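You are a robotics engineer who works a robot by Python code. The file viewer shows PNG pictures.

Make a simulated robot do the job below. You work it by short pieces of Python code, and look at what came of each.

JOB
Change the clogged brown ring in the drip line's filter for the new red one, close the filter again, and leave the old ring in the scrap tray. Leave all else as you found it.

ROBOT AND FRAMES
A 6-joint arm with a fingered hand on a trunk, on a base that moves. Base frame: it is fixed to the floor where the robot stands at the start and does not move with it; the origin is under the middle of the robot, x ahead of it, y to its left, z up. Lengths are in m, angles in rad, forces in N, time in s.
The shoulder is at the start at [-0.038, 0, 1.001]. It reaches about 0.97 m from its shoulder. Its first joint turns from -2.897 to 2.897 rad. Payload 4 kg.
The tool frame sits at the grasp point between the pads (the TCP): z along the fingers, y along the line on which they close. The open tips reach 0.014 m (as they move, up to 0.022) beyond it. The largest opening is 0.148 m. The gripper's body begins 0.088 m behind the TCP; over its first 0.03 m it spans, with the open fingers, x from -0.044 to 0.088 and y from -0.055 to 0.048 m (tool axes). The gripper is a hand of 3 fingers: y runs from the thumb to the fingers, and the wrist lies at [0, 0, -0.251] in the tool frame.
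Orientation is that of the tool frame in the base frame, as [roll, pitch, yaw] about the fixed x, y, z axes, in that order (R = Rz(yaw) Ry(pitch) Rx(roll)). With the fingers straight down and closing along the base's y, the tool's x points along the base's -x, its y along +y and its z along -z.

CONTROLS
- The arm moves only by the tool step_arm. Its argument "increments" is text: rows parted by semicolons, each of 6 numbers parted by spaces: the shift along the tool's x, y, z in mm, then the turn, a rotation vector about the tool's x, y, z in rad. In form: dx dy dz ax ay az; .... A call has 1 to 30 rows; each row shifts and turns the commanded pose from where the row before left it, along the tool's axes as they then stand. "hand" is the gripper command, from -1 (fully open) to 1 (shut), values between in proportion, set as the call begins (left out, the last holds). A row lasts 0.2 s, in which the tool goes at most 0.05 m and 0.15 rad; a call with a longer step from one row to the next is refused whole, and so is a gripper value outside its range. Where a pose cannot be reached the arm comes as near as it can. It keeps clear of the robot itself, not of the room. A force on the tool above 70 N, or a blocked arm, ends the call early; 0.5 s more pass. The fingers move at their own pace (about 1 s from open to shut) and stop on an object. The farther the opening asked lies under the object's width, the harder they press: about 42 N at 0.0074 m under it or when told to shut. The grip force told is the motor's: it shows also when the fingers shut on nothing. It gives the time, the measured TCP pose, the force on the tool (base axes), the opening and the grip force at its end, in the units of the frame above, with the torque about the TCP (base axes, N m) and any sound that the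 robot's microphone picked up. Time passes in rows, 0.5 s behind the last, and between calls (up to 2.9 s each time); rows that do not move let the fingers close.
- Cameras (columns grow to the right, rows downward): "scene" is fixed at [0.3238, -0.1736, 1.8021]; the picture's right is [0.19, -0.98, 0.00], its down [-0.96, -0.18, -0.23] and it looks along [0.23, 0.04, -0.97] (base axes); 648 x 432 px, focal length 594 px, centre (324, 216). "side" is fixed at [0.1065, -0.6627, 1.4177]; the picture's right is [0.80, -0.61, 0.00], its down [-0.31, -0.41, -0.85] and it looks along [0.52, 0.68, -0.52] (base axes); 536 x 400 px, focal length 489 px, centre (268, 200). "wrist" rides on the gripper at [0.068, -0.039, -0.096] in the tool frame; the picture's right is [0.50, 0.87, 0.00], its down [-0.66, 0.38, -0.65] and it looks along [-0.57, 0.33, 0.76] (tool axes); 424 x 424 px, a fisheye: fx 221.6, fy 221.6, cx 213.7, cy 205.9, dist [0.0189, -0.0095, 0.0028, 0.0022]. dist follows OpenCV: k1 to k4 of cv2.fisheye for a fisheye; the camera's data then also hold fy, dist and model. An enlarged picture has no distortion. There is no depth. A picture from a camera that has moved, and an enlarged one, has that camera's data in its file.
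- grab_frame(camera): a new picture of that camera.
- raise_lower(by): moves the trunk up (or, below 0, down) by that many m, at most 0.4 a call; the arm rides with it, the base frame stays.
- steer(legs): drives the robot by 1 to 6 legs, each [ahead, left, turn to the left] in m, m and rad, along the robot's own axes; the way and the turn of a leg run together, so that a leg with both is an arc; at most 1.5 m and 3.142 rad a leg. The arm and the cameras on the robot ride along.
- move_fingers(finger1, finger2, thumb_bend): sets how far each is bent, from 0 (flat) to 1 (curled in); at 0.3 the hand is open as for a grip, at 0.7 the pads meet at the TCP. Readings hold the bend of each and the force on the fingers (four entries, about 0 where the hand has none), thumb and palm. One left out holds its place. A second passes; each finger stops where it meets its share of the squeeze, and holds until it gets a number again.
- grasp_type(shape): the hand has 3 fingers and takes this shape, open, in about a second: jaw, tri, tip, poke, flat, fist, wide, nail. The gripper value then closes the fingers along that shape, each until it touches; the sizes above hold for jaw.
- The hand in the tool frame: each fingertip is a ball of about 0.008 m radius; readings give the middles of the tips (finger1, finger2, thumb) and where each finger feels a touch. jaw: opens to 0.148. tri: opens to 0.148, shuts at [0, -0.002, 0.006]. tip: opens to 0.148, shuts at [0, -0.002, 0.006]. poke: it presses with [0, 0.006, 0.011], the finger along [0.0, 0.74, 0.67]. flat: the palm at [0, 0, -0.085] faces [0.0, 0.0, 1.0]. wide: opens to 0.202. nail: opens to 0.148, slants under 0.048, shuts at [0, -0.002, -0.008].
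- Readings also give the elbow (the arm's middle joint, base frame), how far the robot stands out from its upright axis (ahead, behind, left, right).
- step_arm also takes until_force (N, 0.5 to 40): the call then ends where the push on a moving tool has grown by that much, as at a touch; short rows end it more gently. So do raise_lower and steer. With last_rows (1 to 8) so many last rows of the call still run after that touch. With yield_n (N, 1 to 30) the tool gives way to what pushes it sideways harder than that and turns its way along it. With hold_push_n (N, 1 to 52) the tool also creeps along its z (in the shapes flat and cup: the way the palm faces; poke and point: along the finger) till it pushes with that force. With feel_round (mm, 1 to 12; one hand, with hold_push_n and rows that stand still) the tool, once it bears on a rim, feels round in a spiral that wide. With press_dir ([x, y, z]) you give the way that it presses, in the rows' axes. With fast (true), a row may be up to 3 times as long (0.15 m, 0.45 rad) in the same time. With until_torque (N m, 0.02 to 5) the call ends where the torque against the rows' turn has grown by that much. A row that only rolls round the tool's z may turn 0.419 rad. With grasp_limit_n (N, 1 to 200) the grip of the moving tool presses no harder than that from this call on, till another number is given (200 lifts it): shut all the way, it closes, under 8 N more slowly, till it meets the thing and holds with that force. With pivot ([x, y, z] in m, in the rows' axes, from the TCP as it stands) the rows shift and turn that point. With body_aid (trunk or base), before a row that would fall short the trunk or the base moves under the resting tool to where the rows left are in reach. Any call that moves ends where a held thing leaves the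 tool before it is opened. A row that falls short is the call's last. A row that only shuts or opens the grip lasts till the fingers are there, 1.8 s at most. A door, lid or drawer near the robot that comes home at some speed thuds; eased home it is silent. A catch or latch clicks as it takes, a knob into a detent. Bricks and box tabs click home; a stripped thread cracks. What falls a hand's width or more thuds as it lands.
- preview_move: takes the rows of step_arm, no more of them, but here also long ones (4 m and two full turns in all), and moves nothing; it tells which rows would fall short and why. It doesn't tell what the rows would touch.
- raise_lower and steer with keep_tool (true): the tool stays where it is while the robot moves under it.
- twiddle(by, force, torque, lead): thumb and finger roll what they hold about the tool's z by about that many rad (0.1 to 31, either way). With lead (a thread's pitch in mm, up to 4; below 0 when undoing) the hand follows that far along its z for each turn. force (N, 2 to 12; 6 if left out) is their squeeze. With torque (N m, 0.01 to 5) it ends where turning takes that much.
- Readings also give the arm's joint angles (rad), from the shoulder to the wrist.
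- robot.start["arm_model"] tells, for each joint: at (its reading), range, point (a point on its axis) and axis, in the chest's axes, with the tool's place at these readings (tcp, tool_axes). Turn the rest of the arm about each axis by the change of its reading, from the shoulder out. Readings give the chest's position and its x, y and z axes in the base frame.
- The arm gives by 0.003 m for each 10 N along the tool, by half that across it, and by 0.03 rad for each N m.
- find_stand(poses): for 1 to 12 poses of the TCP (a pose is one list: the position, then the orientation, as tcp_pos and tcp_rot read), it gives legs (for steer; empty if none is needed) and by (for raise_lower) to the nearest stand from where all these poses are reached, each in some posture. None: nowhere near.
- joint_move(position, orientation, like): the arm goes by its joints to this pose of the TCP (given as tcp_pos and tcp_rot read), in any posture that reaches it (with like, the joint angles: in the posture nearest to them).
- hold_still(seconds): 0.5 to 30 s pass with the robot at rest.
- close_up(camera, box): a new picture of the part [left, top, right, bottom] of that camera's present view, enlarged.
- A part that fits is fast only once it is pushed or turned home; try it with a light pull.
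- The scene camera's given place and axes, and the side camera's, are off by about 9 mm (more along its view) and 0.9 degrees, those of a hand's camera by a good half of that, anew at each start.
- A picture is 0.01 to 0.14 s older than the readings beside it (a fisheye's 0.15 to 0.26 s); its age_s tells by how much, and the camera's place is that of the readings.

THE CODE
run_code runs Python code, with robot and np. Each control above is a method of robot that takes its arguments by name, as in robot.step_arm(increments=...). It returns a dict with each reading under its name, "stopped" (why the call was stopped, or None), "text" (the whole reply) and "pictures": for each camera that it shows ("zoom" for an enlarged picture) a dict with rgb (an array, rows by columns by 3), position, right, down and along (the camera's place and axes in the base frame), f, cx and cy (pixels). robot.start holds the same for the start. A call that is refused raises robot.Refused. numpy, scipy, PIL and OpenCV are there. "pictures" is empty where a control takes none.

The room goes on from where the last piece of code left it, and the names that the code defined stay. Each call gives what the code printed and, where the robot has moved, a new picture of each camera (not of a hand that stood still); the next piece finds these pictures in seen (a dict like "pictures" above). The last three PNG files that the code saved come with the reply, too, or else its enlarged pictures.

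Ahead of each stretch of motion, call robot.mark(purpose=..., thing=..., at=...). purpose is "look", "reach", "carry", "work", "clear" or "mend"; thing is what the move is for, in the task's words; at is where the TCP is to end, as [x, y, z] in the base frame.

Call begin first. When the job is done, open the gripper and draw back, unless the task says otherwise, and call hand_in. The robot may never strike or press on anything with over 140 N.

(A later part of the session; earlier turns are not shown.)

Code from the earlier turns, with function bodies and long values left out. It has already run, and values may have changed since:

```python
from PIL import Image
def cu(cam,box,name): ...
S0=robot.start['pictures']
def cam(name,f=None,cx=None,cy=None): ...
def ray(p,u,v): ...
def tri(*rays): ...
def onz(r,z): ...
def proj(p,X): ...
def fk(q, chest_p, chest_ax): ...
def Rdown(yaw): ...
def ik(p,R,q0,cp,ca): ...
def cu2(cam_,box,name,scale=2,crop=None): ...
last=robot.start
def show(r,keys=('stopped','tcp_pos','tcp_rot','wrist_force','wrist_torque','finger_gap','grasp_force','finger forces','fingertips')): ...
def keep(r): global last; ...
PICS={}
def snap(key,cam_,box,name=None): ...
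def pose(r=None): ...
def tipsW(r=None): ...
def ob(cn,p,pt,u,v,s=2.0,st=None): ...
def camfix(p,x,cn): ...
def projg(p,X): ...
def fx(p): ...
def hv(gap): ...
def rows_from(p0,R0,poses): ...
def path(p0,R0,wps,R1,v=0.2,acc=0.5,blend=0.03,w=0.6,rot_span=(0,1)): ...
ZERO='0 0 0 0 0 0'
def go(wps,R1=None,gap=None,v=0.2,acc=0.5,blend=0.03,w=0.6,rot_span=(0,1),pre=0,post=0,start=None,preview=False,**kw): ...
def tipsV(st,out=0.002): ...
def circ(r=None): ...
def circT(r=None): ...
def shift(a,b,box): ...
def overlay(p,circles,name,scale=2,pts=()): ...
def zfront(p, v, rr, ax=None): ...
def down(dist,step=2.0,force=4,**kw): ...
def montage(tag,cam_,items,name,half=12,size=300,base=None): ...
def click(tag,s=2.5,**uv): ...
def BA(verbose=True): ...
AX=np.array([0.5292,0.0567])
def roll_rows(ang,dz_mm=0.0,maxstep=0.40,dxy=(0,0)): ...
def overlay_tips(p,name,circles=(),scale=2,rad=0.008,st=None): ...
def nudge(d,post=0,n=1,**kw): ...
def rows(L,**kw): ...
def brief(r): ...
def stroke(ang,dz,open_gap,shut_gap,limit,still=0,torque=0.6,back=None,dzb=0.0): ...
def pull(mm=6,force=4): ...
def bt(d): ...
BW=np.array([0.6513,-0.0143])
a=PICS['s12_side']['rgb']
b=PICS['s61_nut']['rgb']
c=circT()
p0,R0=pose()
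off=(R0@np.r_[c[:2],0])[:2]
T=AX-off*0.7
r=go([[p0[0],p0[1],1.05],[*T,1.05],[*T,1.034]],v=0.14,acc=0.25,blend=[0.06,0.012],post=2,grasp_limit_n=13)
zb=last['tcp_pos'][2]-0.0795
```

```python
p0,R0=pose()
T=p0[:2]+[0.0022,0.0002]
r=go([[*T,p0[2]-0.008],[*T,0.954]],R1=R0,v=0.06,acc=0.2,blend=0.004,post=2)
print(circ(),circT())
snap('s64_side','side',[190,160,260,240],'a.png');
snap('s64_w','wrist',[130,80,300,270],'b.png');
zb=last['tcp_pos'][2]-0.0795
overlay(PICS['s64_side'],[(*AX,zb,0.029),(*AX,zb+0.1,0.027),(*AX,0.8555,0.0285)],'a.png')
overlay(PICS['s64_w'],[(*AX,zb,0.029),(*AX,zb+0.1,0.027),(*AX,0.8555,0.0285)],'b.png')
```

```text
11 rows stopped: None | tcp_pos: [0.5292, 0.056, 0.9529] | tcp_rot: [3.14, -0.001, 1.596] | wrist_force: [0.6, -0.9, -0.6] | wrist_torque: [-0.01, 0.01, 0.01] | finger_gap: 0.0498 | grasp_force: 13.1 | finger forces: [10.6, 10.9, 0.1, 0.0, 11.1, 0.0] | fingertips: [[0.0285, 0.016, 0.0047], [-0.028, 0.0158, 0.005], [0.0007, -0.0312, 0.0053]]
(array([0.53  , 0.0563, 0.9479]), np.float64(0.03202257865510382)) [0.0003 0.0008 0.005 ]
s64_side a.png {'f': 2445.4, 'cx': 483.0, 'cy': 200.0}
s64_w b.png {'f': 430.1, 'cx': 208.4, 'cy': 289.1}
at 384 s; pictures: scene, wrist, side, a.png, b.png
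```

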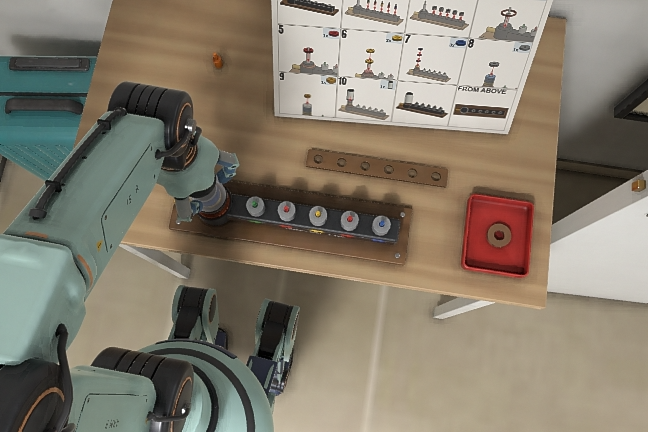

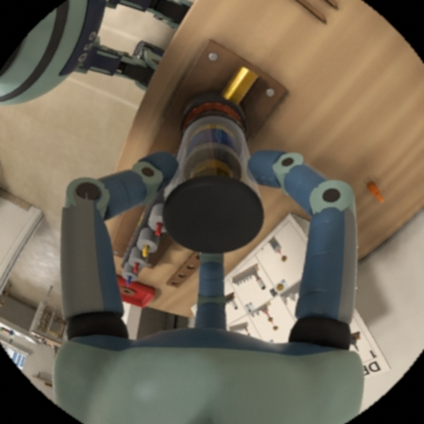

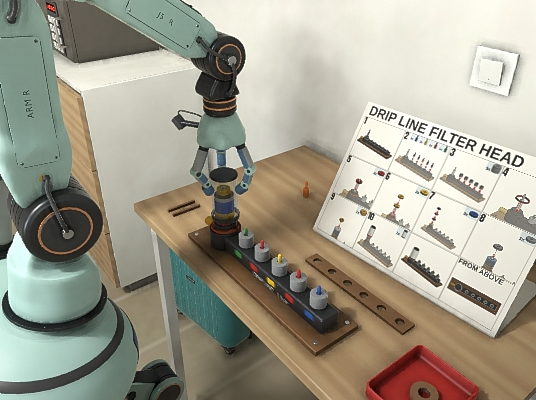

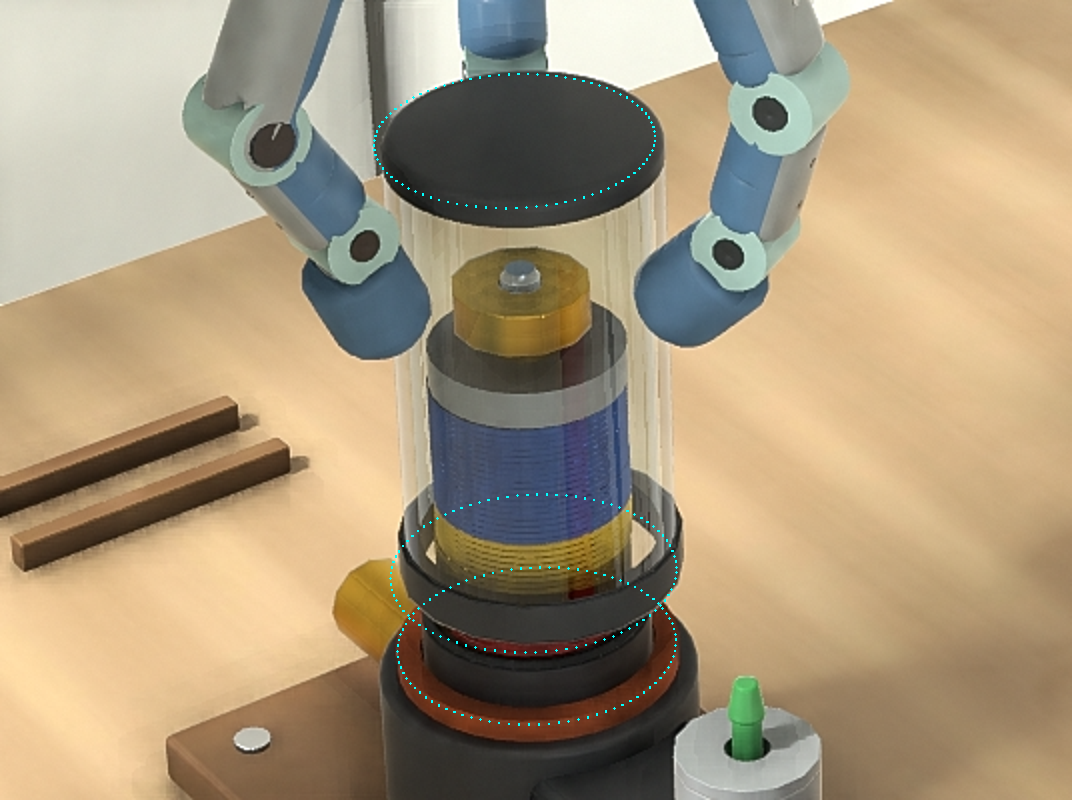

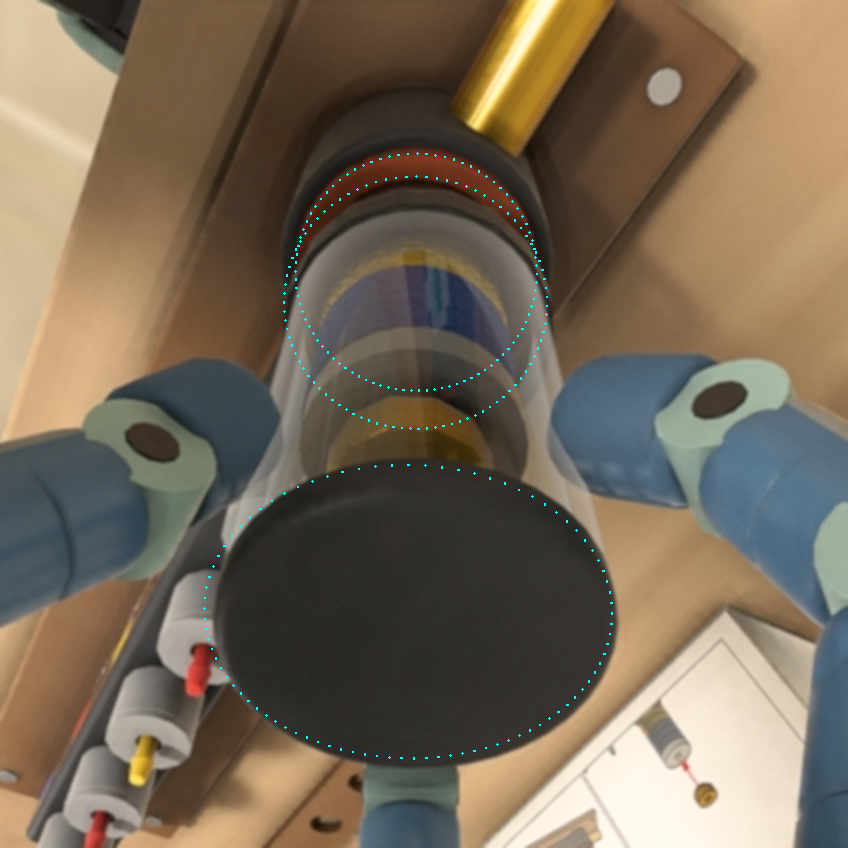

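```python
p0,R0=pose()
r=rows([bt([-0.65,0.2,-1.5])]*2+[bt([0,0,-2])]*8,until_force=4)
print(circ(),circT())
snap('s65_side','side',[175,160,275,245],'a.png');
snap('s65_low','side',[205,208,250,242],'b.png');
Image.fromarray(np.hstack([PICS['s7_side']['rgb'][:,130:400],PICS['s65_side']['rgb'][:,130:400]])).resize((1080,800),Image.BICUBIC).save('a.png')
Image.fromarray(np.hstack([PICS['s7_low']['rgb'],PICS['s65_low']['rgb']])).save('b.png')
```

```text
stopped: stopped in row 8: the force on the tool changed by as much as was asked; the commanded pose now lies on the row's line, as far along as the tool got | tcp_pos: [0.5288, 0.0568, 0.9436] | tcp_rot: [-3.141, -0.001, 1.596] | wrist_force: [-0.6, -0.7, 0.3] | wrist_torque: [-0.02, 0.02, -0.01] | finger_gap: 0.0498 | grasp_force: 13.4 | finger forces: [11.4, 11.9, 0.0, 0.1, 12.1, 0.0] | fingertips: [[0.0275, 0.0152, 0.0043], [-0.028, 0.0158, 0.005], [0.0007, -0.0312, 0.0053]]
(array([0.5292, 0.0564, 0.9387]), np.float64(0.031602287280356134)) [-0.0004  0.0004  0.0049]
s65_side a.png {'f': 2301.5, 'cx': 470.4, 'cy': 188.2}
s65_low b.png {'f': 5753.8, 'cx': 744.5, 'cy': -94.1}
at 386 s; pictures: scene, wrist, side, a.png, b.png
```

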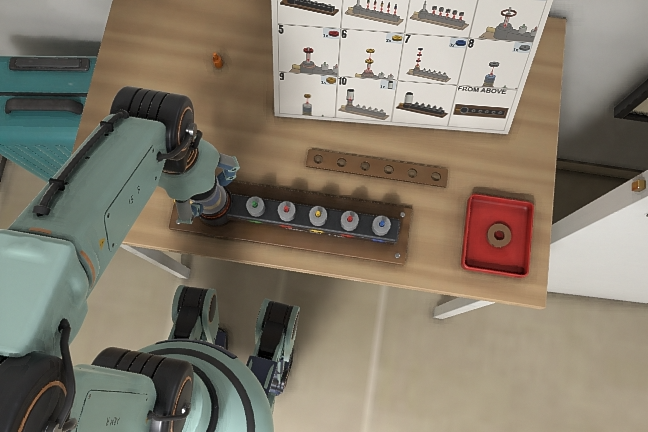

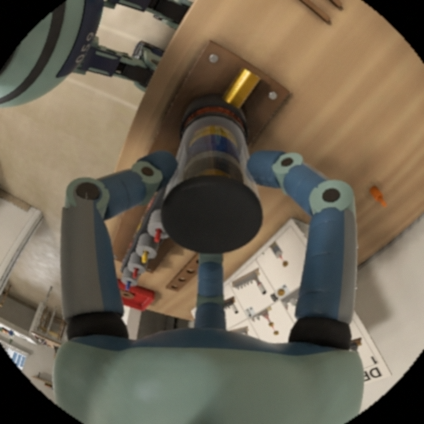

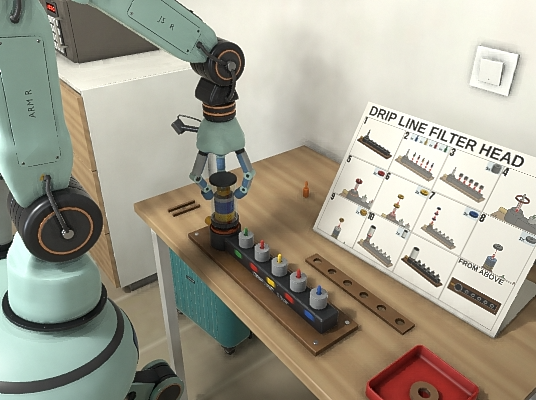

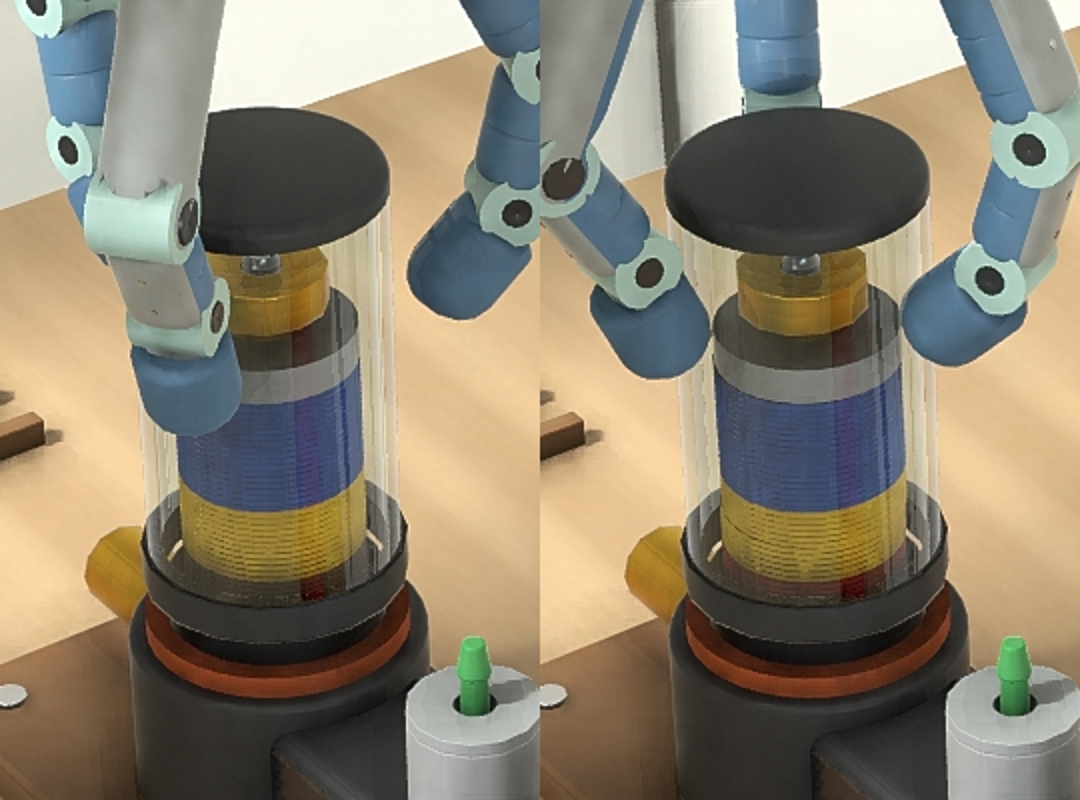

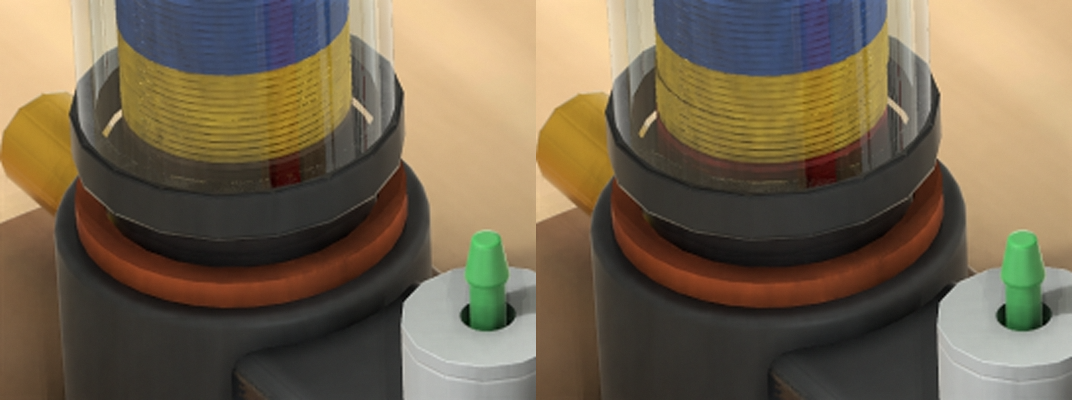

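```python
def topedge(k):
    a=PICS[k]['rgb'].astype(float).mean(2);out=[]
    for c in (280,290,300):
        col=a[40:110,c:c+3].mean(1); g=-np.diff(col); i=np.argmax(g); out.append(40+i+0.5+(g[i+1]-g[i-1])/(g[i-1]+g[i]+g[i+1]))
    return np.array(out)
robot.mark(purpose='work',thing="the filter's bowl",at=[*AX,0.935])
r=keep(robot.step_arm(increments='; '.join(roll_rows(2.83,2.0,0.28)+[ZERO]*2),fast=True,until_torque=0.3));brief(r)
snap('s66_side','side',[175,160,275,245],'a.png');
print((topedge('s4_side')-topedge('s65_side'))/2.108,(topedge('s4_side')-topedge('s66_side'))/2.108)
h=np.median((topedge('s4_side')-topedge('s66_side'))/2.108)
if not r['stopped'] and h<8.4:
    r=stroke(5.7,2.7,0.066,0.047,13,still=3,torque=0.3,dzb=-0.3)
    snap('s67_side','side',[175,160,275,245],'b.png');print((topedge('s4_side')-topedge('s67_side'))/2.108)
```

```text
t 389.3 tcp [0.5305, 0.0568, 0.9419] F [0.28, -1.5, 2.98] Tz 0.04 ff [12.0, 12.1, 12.2] c [-0.4134  0.3828] q7 2.803 
s66_side a.png {'f': 2301.5, 'cx': 470.4, 'cy': 188.2}
[ 8.8769  8.776  15.6535] [ -1.391  -14.7648  -6.6428]
  t 398.5 tcp [0.5293, 0.0581, 0.9373] F [0.81, -1.9, 0.01] Tz 0.05 ff [11.2, 10.9, 10.6] c [1.3385 1.6264] q7 2.803 
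s67_side b.png {'f': 2301.5, 'cx': 470.4, 'cy': 188.2}
[ -5.0221 -10.9602 -12.6291]
at 399 s; pictures: scene, wrist, side, a.png, b.png
```

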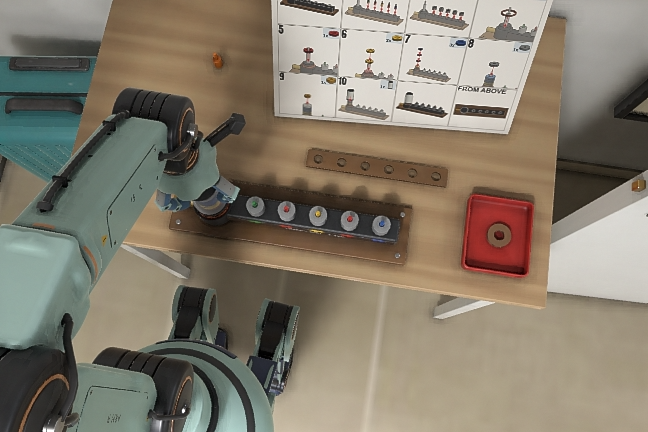

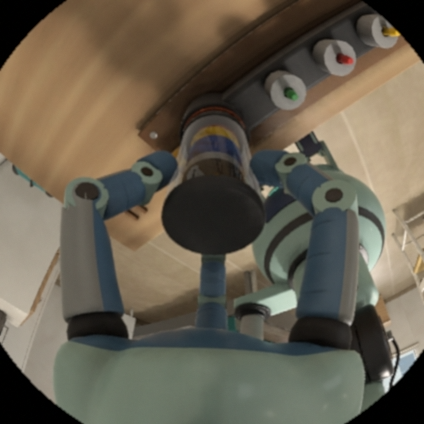

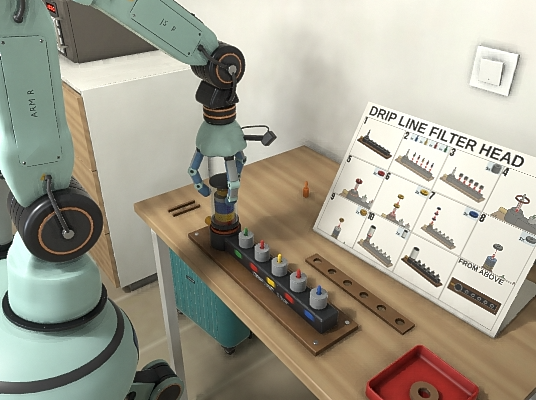

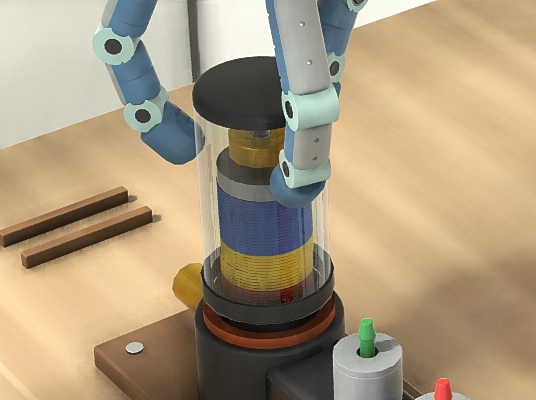

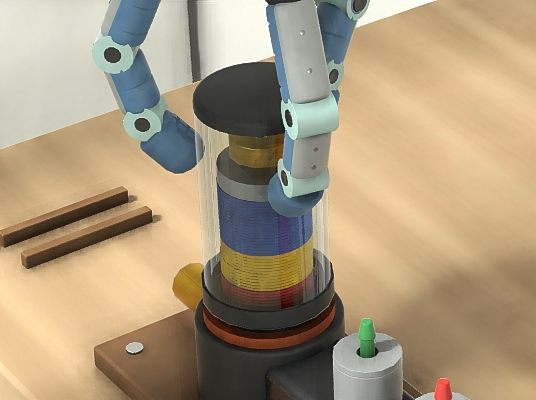

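```python
def topedge(k,cols=(212,218,224)):
    a=PICS[k]['rgb'].astype(float).mean(2);out=[]
    for c in cols:
        col=a[48:100,c:c+3].mean(1); g=-np.diff(col); i=np.argmax(g); out.append(48+i+0.5+(g[i+1]-g[i-1])/(g[i-1]+g[i]+g[i+1]))
    return np.array(out)
for k in ('s65_side','s66_side','s67_side'): print(k,(topedge('s4_side')-topedge(k))/2.108)
h=np.median((topedge('s4_side')-topedge('s67_side'))/2.108)
if 3.2<h<6.5:
    r=stroke(5.7,2.7,0.066,0.047,13,still=3,torque=0.3,dzb=0)
    snap('s68_side','side',[175,160,275,245],'a.png');print((topedge('s4_side')-topedge('s68_side'))/2.108)
```

```text
s65_side [9.3575 9.1792 9.2206]
s66_side [7.9929 7.8502 7.841 ]
s67_side [5.204  5.0659 5.144 ]
  t 408.1 tcp [0.529, 0.0579, 0.9364] F [0.36, -1.14, -0.13] Tz 0.04 ff [11.6, 9.7, 11.2] c [1.1647 0.2846] q7 2.798 
s68_side a.png {'f': 2301.5, 'cx': 470.4, 'cy': 188.2}
[2.3853 2.3952 2.5716]
at 408 s; pictures: scene, wrist, side, a.png
```

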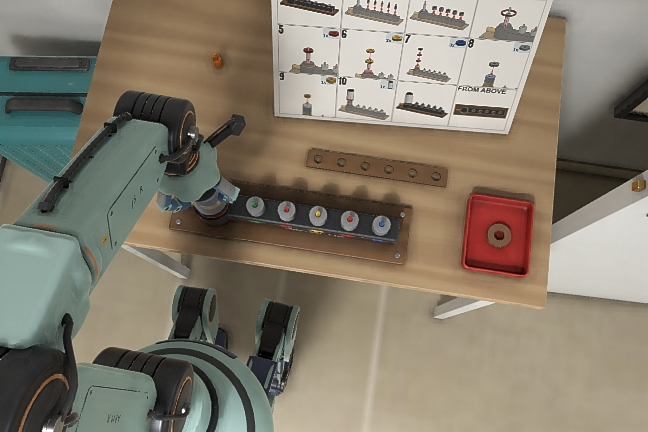

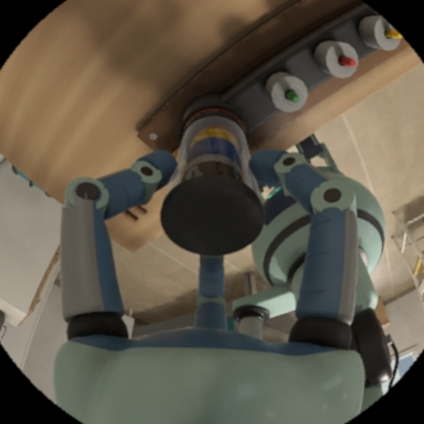

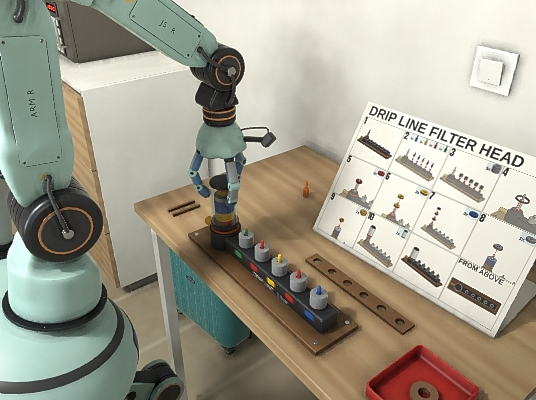

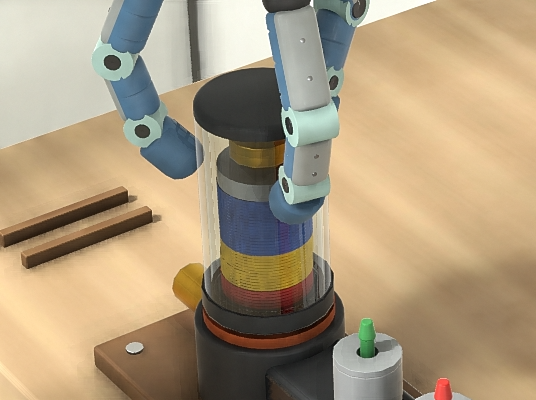

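```python
r=keep(robot.step_arm(increments='; '.join([ZERO]+roll_rows(-5.72,0,0.415)),hand=hv(0.066)));brief(r)
r=keep(robot.step_arm(increments='; '.join([ZERO]*2+roll_rows(4.2,2.0,0.4)),hand=hv(0.044),grasp_limit_n=24,fast=True,until_torque=0.4));brief(r)
if not r['stopped']:
    r=keep(robot.step_arm(increments='; '.join(['0 0 0.04 0 0 0.1']*6+['0 0 0.02 0 0 0.07']*15),until_torque=0.5));print(r['text'])
snap('s69_side','side',[175,160,275,245],'a.png');print((topedge('s4_side')-topedge('s69_side'))/2.108)
snap('s69_low','side',[205,215,250,249],'b.png');
```

```text
t 413.0 tcp [0.5286, 0.0578, 0.9369] F [-0.7, -0.3, -0.2] Tz 0.0 ff [0.0, 0.0, 0.0] c [-0.7807 -0.3596] q7 -2.916 
  t 416.8 tcp [0.5283, 0.0557, 0.9346] F [-2.5, -4.5, 0.2] Tz 0.02 ff [20.8, 22.0, 19.7] c [1.5654 0.2792] q7 1.29 
time_s: 420.0
tcp_pos: [0.5273, 0.0576, 0.9344]
tcp_rot: [3.14, 0.003, -0.619]
wrist_force: [0.1, -0.1, 0.1]
wrist_torque: [-0.01, -0.02, 0.46]
finger_gap: 0.0516
grasp_force: 24.3
shape: tip
bend: [0.56, 0.59, 0.56]
finger forces: [23.1, 20.4, 0.0, 0.0, 23.1, 0.2]
fingertips: [[0.0302, 0.0163, 0.0055], [-0.0238, 0.0167, 0.005], [0.0002, -0.0313, 0.0048]]
touch: [[0.0252, 0.0126, 0.0052], [-0.0213, 0.0137, 0.0054], [0.0008, -0.0286, 0.0048]]
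joint angles: [-0.003, -0.246, 0.0, 2.318, -0.002, 0.876, 2.192]
elbow: [0.2375, 0.0567, 1.379]
joints allow a turn about the tool's z of: [0.698, -5.236]
trunk travel left (down, up): [-0.15, 0.167]
robot x, y, heading: [0.2549, 0.0599, -0.009]
stands out: [0.379, 0.316, 0.354, 0.26]
chest position: [0.1897, 0.0577, 1.006]
chest axes: [[0.9806, -0.0032, -0.1959], [0.0033, 1.0, 0.0], [0.1959, -0.0007, 0.9806]]
stopped in row 12: the torque grew by the amount asked; the commanded pose is now the measured one
s69_side a.png {'f': 2301.5, 'cx': 470.4, 'cy': 188.2}
[-0.0651 -0.1621 -0.067 ]
s69_low b.png {'f': 5753.8, 'cx': 744.5, 'cy': -176.5}
at 420 s; pictures: scene, wrist, side, a.png, b.png
```

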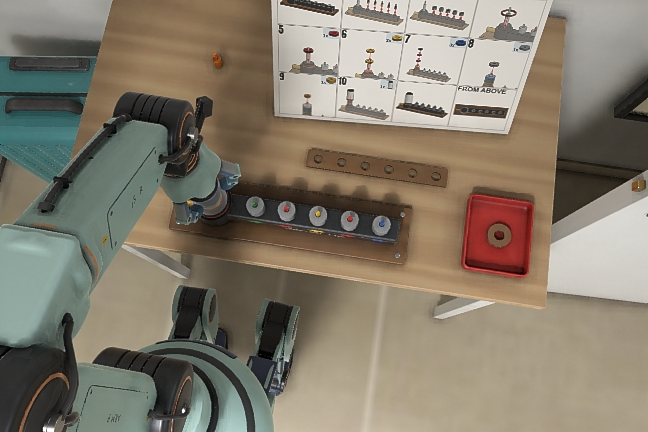

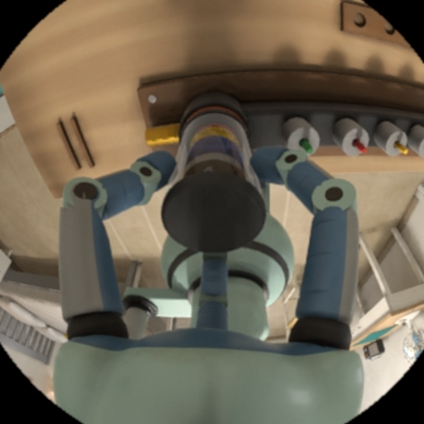

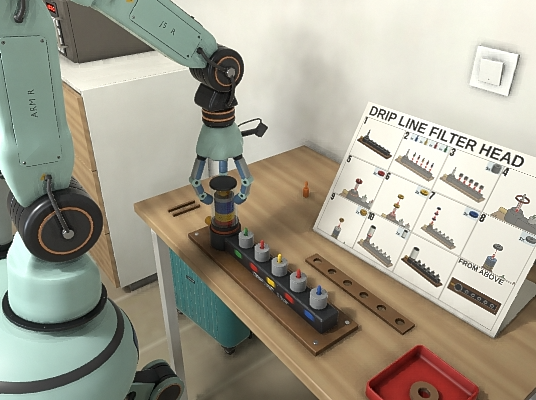

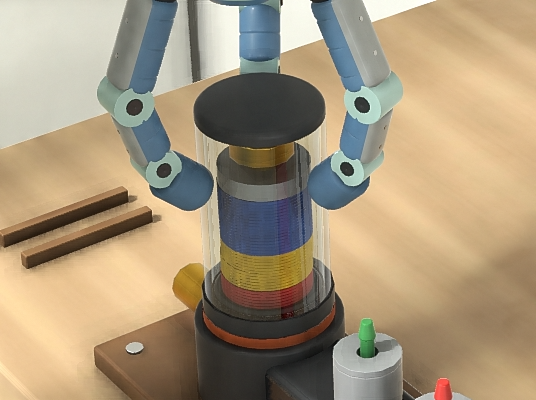

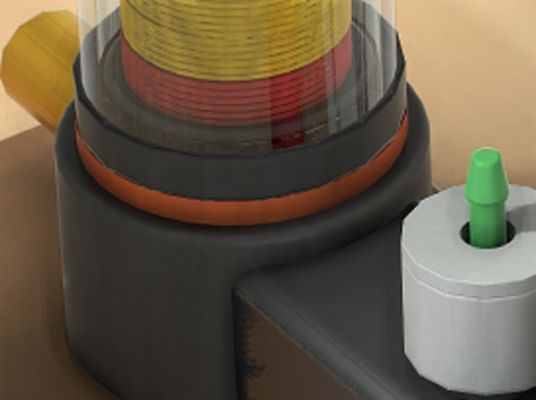

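```python
r=pull(7.5,8)
snap('s70_side','side',[175,160,275,245]);print((topedge('s4_side')-topedge('s70_side'))/2.108)
assert r['stopped']
robot.mark(purpose='clear',thing="the filter's bowl",at=[0.47,0.20,1.06])
r=rows([ZERO],hand=hv(0.085))
p0,R0=pose()
r=go([[p0[0],p0[1],1.04],[0.47,0.20,1.06]],R1=Rdown(0.2),v=0.15,acc=0.35,blend=0.05,rot_span=(0.25,1),post=2)
snap('f_side','side',[185,165,275,265],'a.png');
snap('f_tray','scene',[440,170,560,290],'b.png');
f=robot.grab_frame(camera='scene')['pictures']['scene']['rgb']
Image.fromarray(np.vstack([S0['scene']['rgb'],f])).save('c.png')
```

```text
t 421.5 tcp [0.5276, 0.0574, 0.9347] F [-0.7, -0.3, 0.3] Tz 0.48 ff [20.0, 20.7, 22.7] c [2.9757 0.2486] q7 2.183 stopped in row 5: the force on the tool changed by as much as was asked; the commanded pose now lies on the row's line, as far along as the tool got
s70_side None {'f': 2301.5, 'cx': 470.4, 'cy': 188.2}
[-0.0634 -0.1551 -0.0645]
stopped: None | tcp_pos: [0.5282, 0.058, 0.9335] | tcp_rot: [3.136, 0.003, -0.628] | wrist_force: [-0.6, -0.6, -0.7] | wrist_torque: [-0.02, 0.03, -0.01] | finger_gap: 0.0847 | grasp_force: 0.1 | finger forces: [0.0, 0.0, 0.0, 0.0, 0.0, 0.0] | fingertips: [[0.0436, 0.0245, 0.0064], [-0.0437, 0.025, 0.0067], [0.0005, -0.0497, 0.0054]]
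14 rows stopped: None | tcp_pos: [0.4708, 0.1994, 1.0611] | tcp_rot: [-3.139, -0.001, 0.194] | wrist_force: [-0.1, -0.2, 0.7] | wrist_torque: [0.0, -0.04, -0.02] | finger_gap: 0.0847 | grasp_force: 0.1 | finger forces: [0.1, 0.0, 0.0, 0.0, 0.1, 0.0] | fingertips: [[0.0436, 0.0245, 0.0064], [-0.0437, 0.025, 0.0067], [0.0005, -0.0497, 0.0054]]
f_side a.png {'f': 1956.3, 'cx': 420.0, 'cy': 140.0}
f_tray b.png {'f': 2136.4, 'cx': -309.6, 'cy': 165.6}
at 426 s; pictures: scene, wrist, side, a.png, b.png, c.png
```

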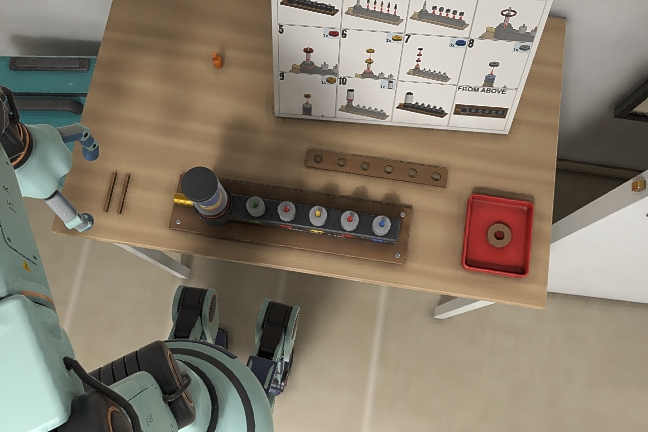

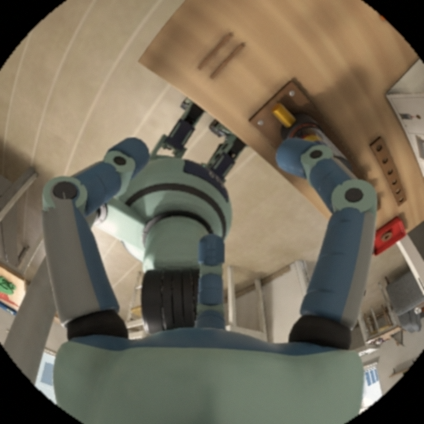

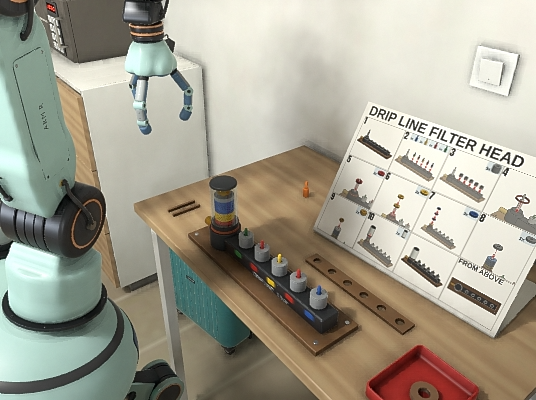

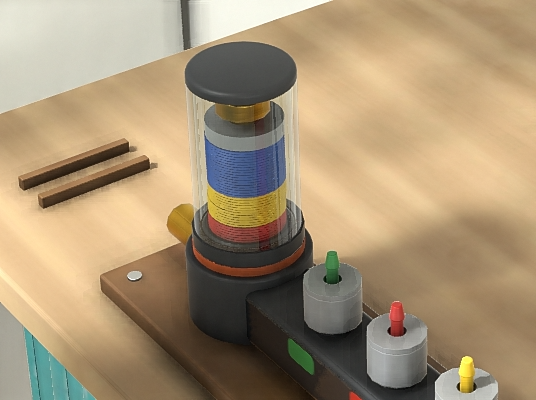

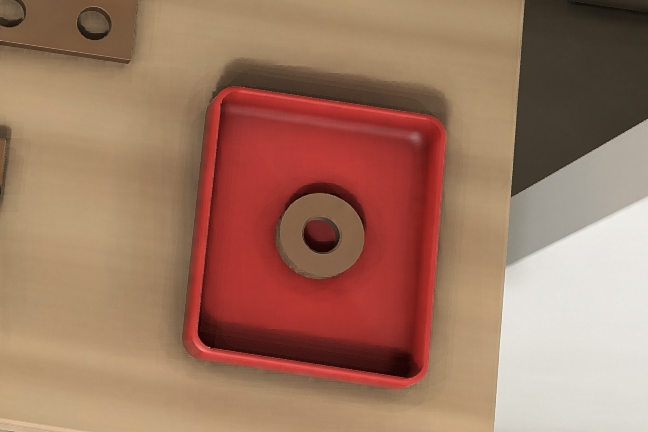

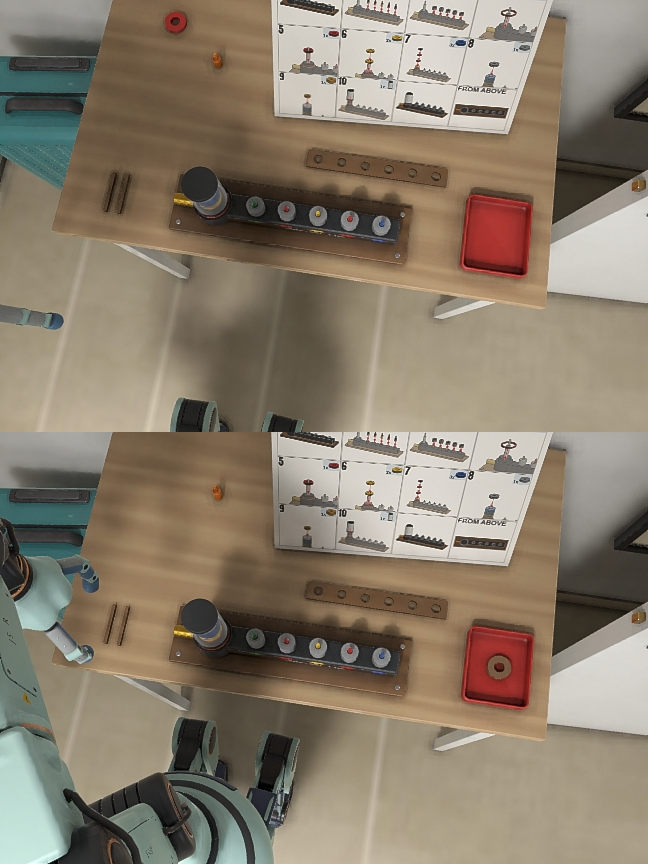

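Request:
hand_in()

```text
Handed in.
```

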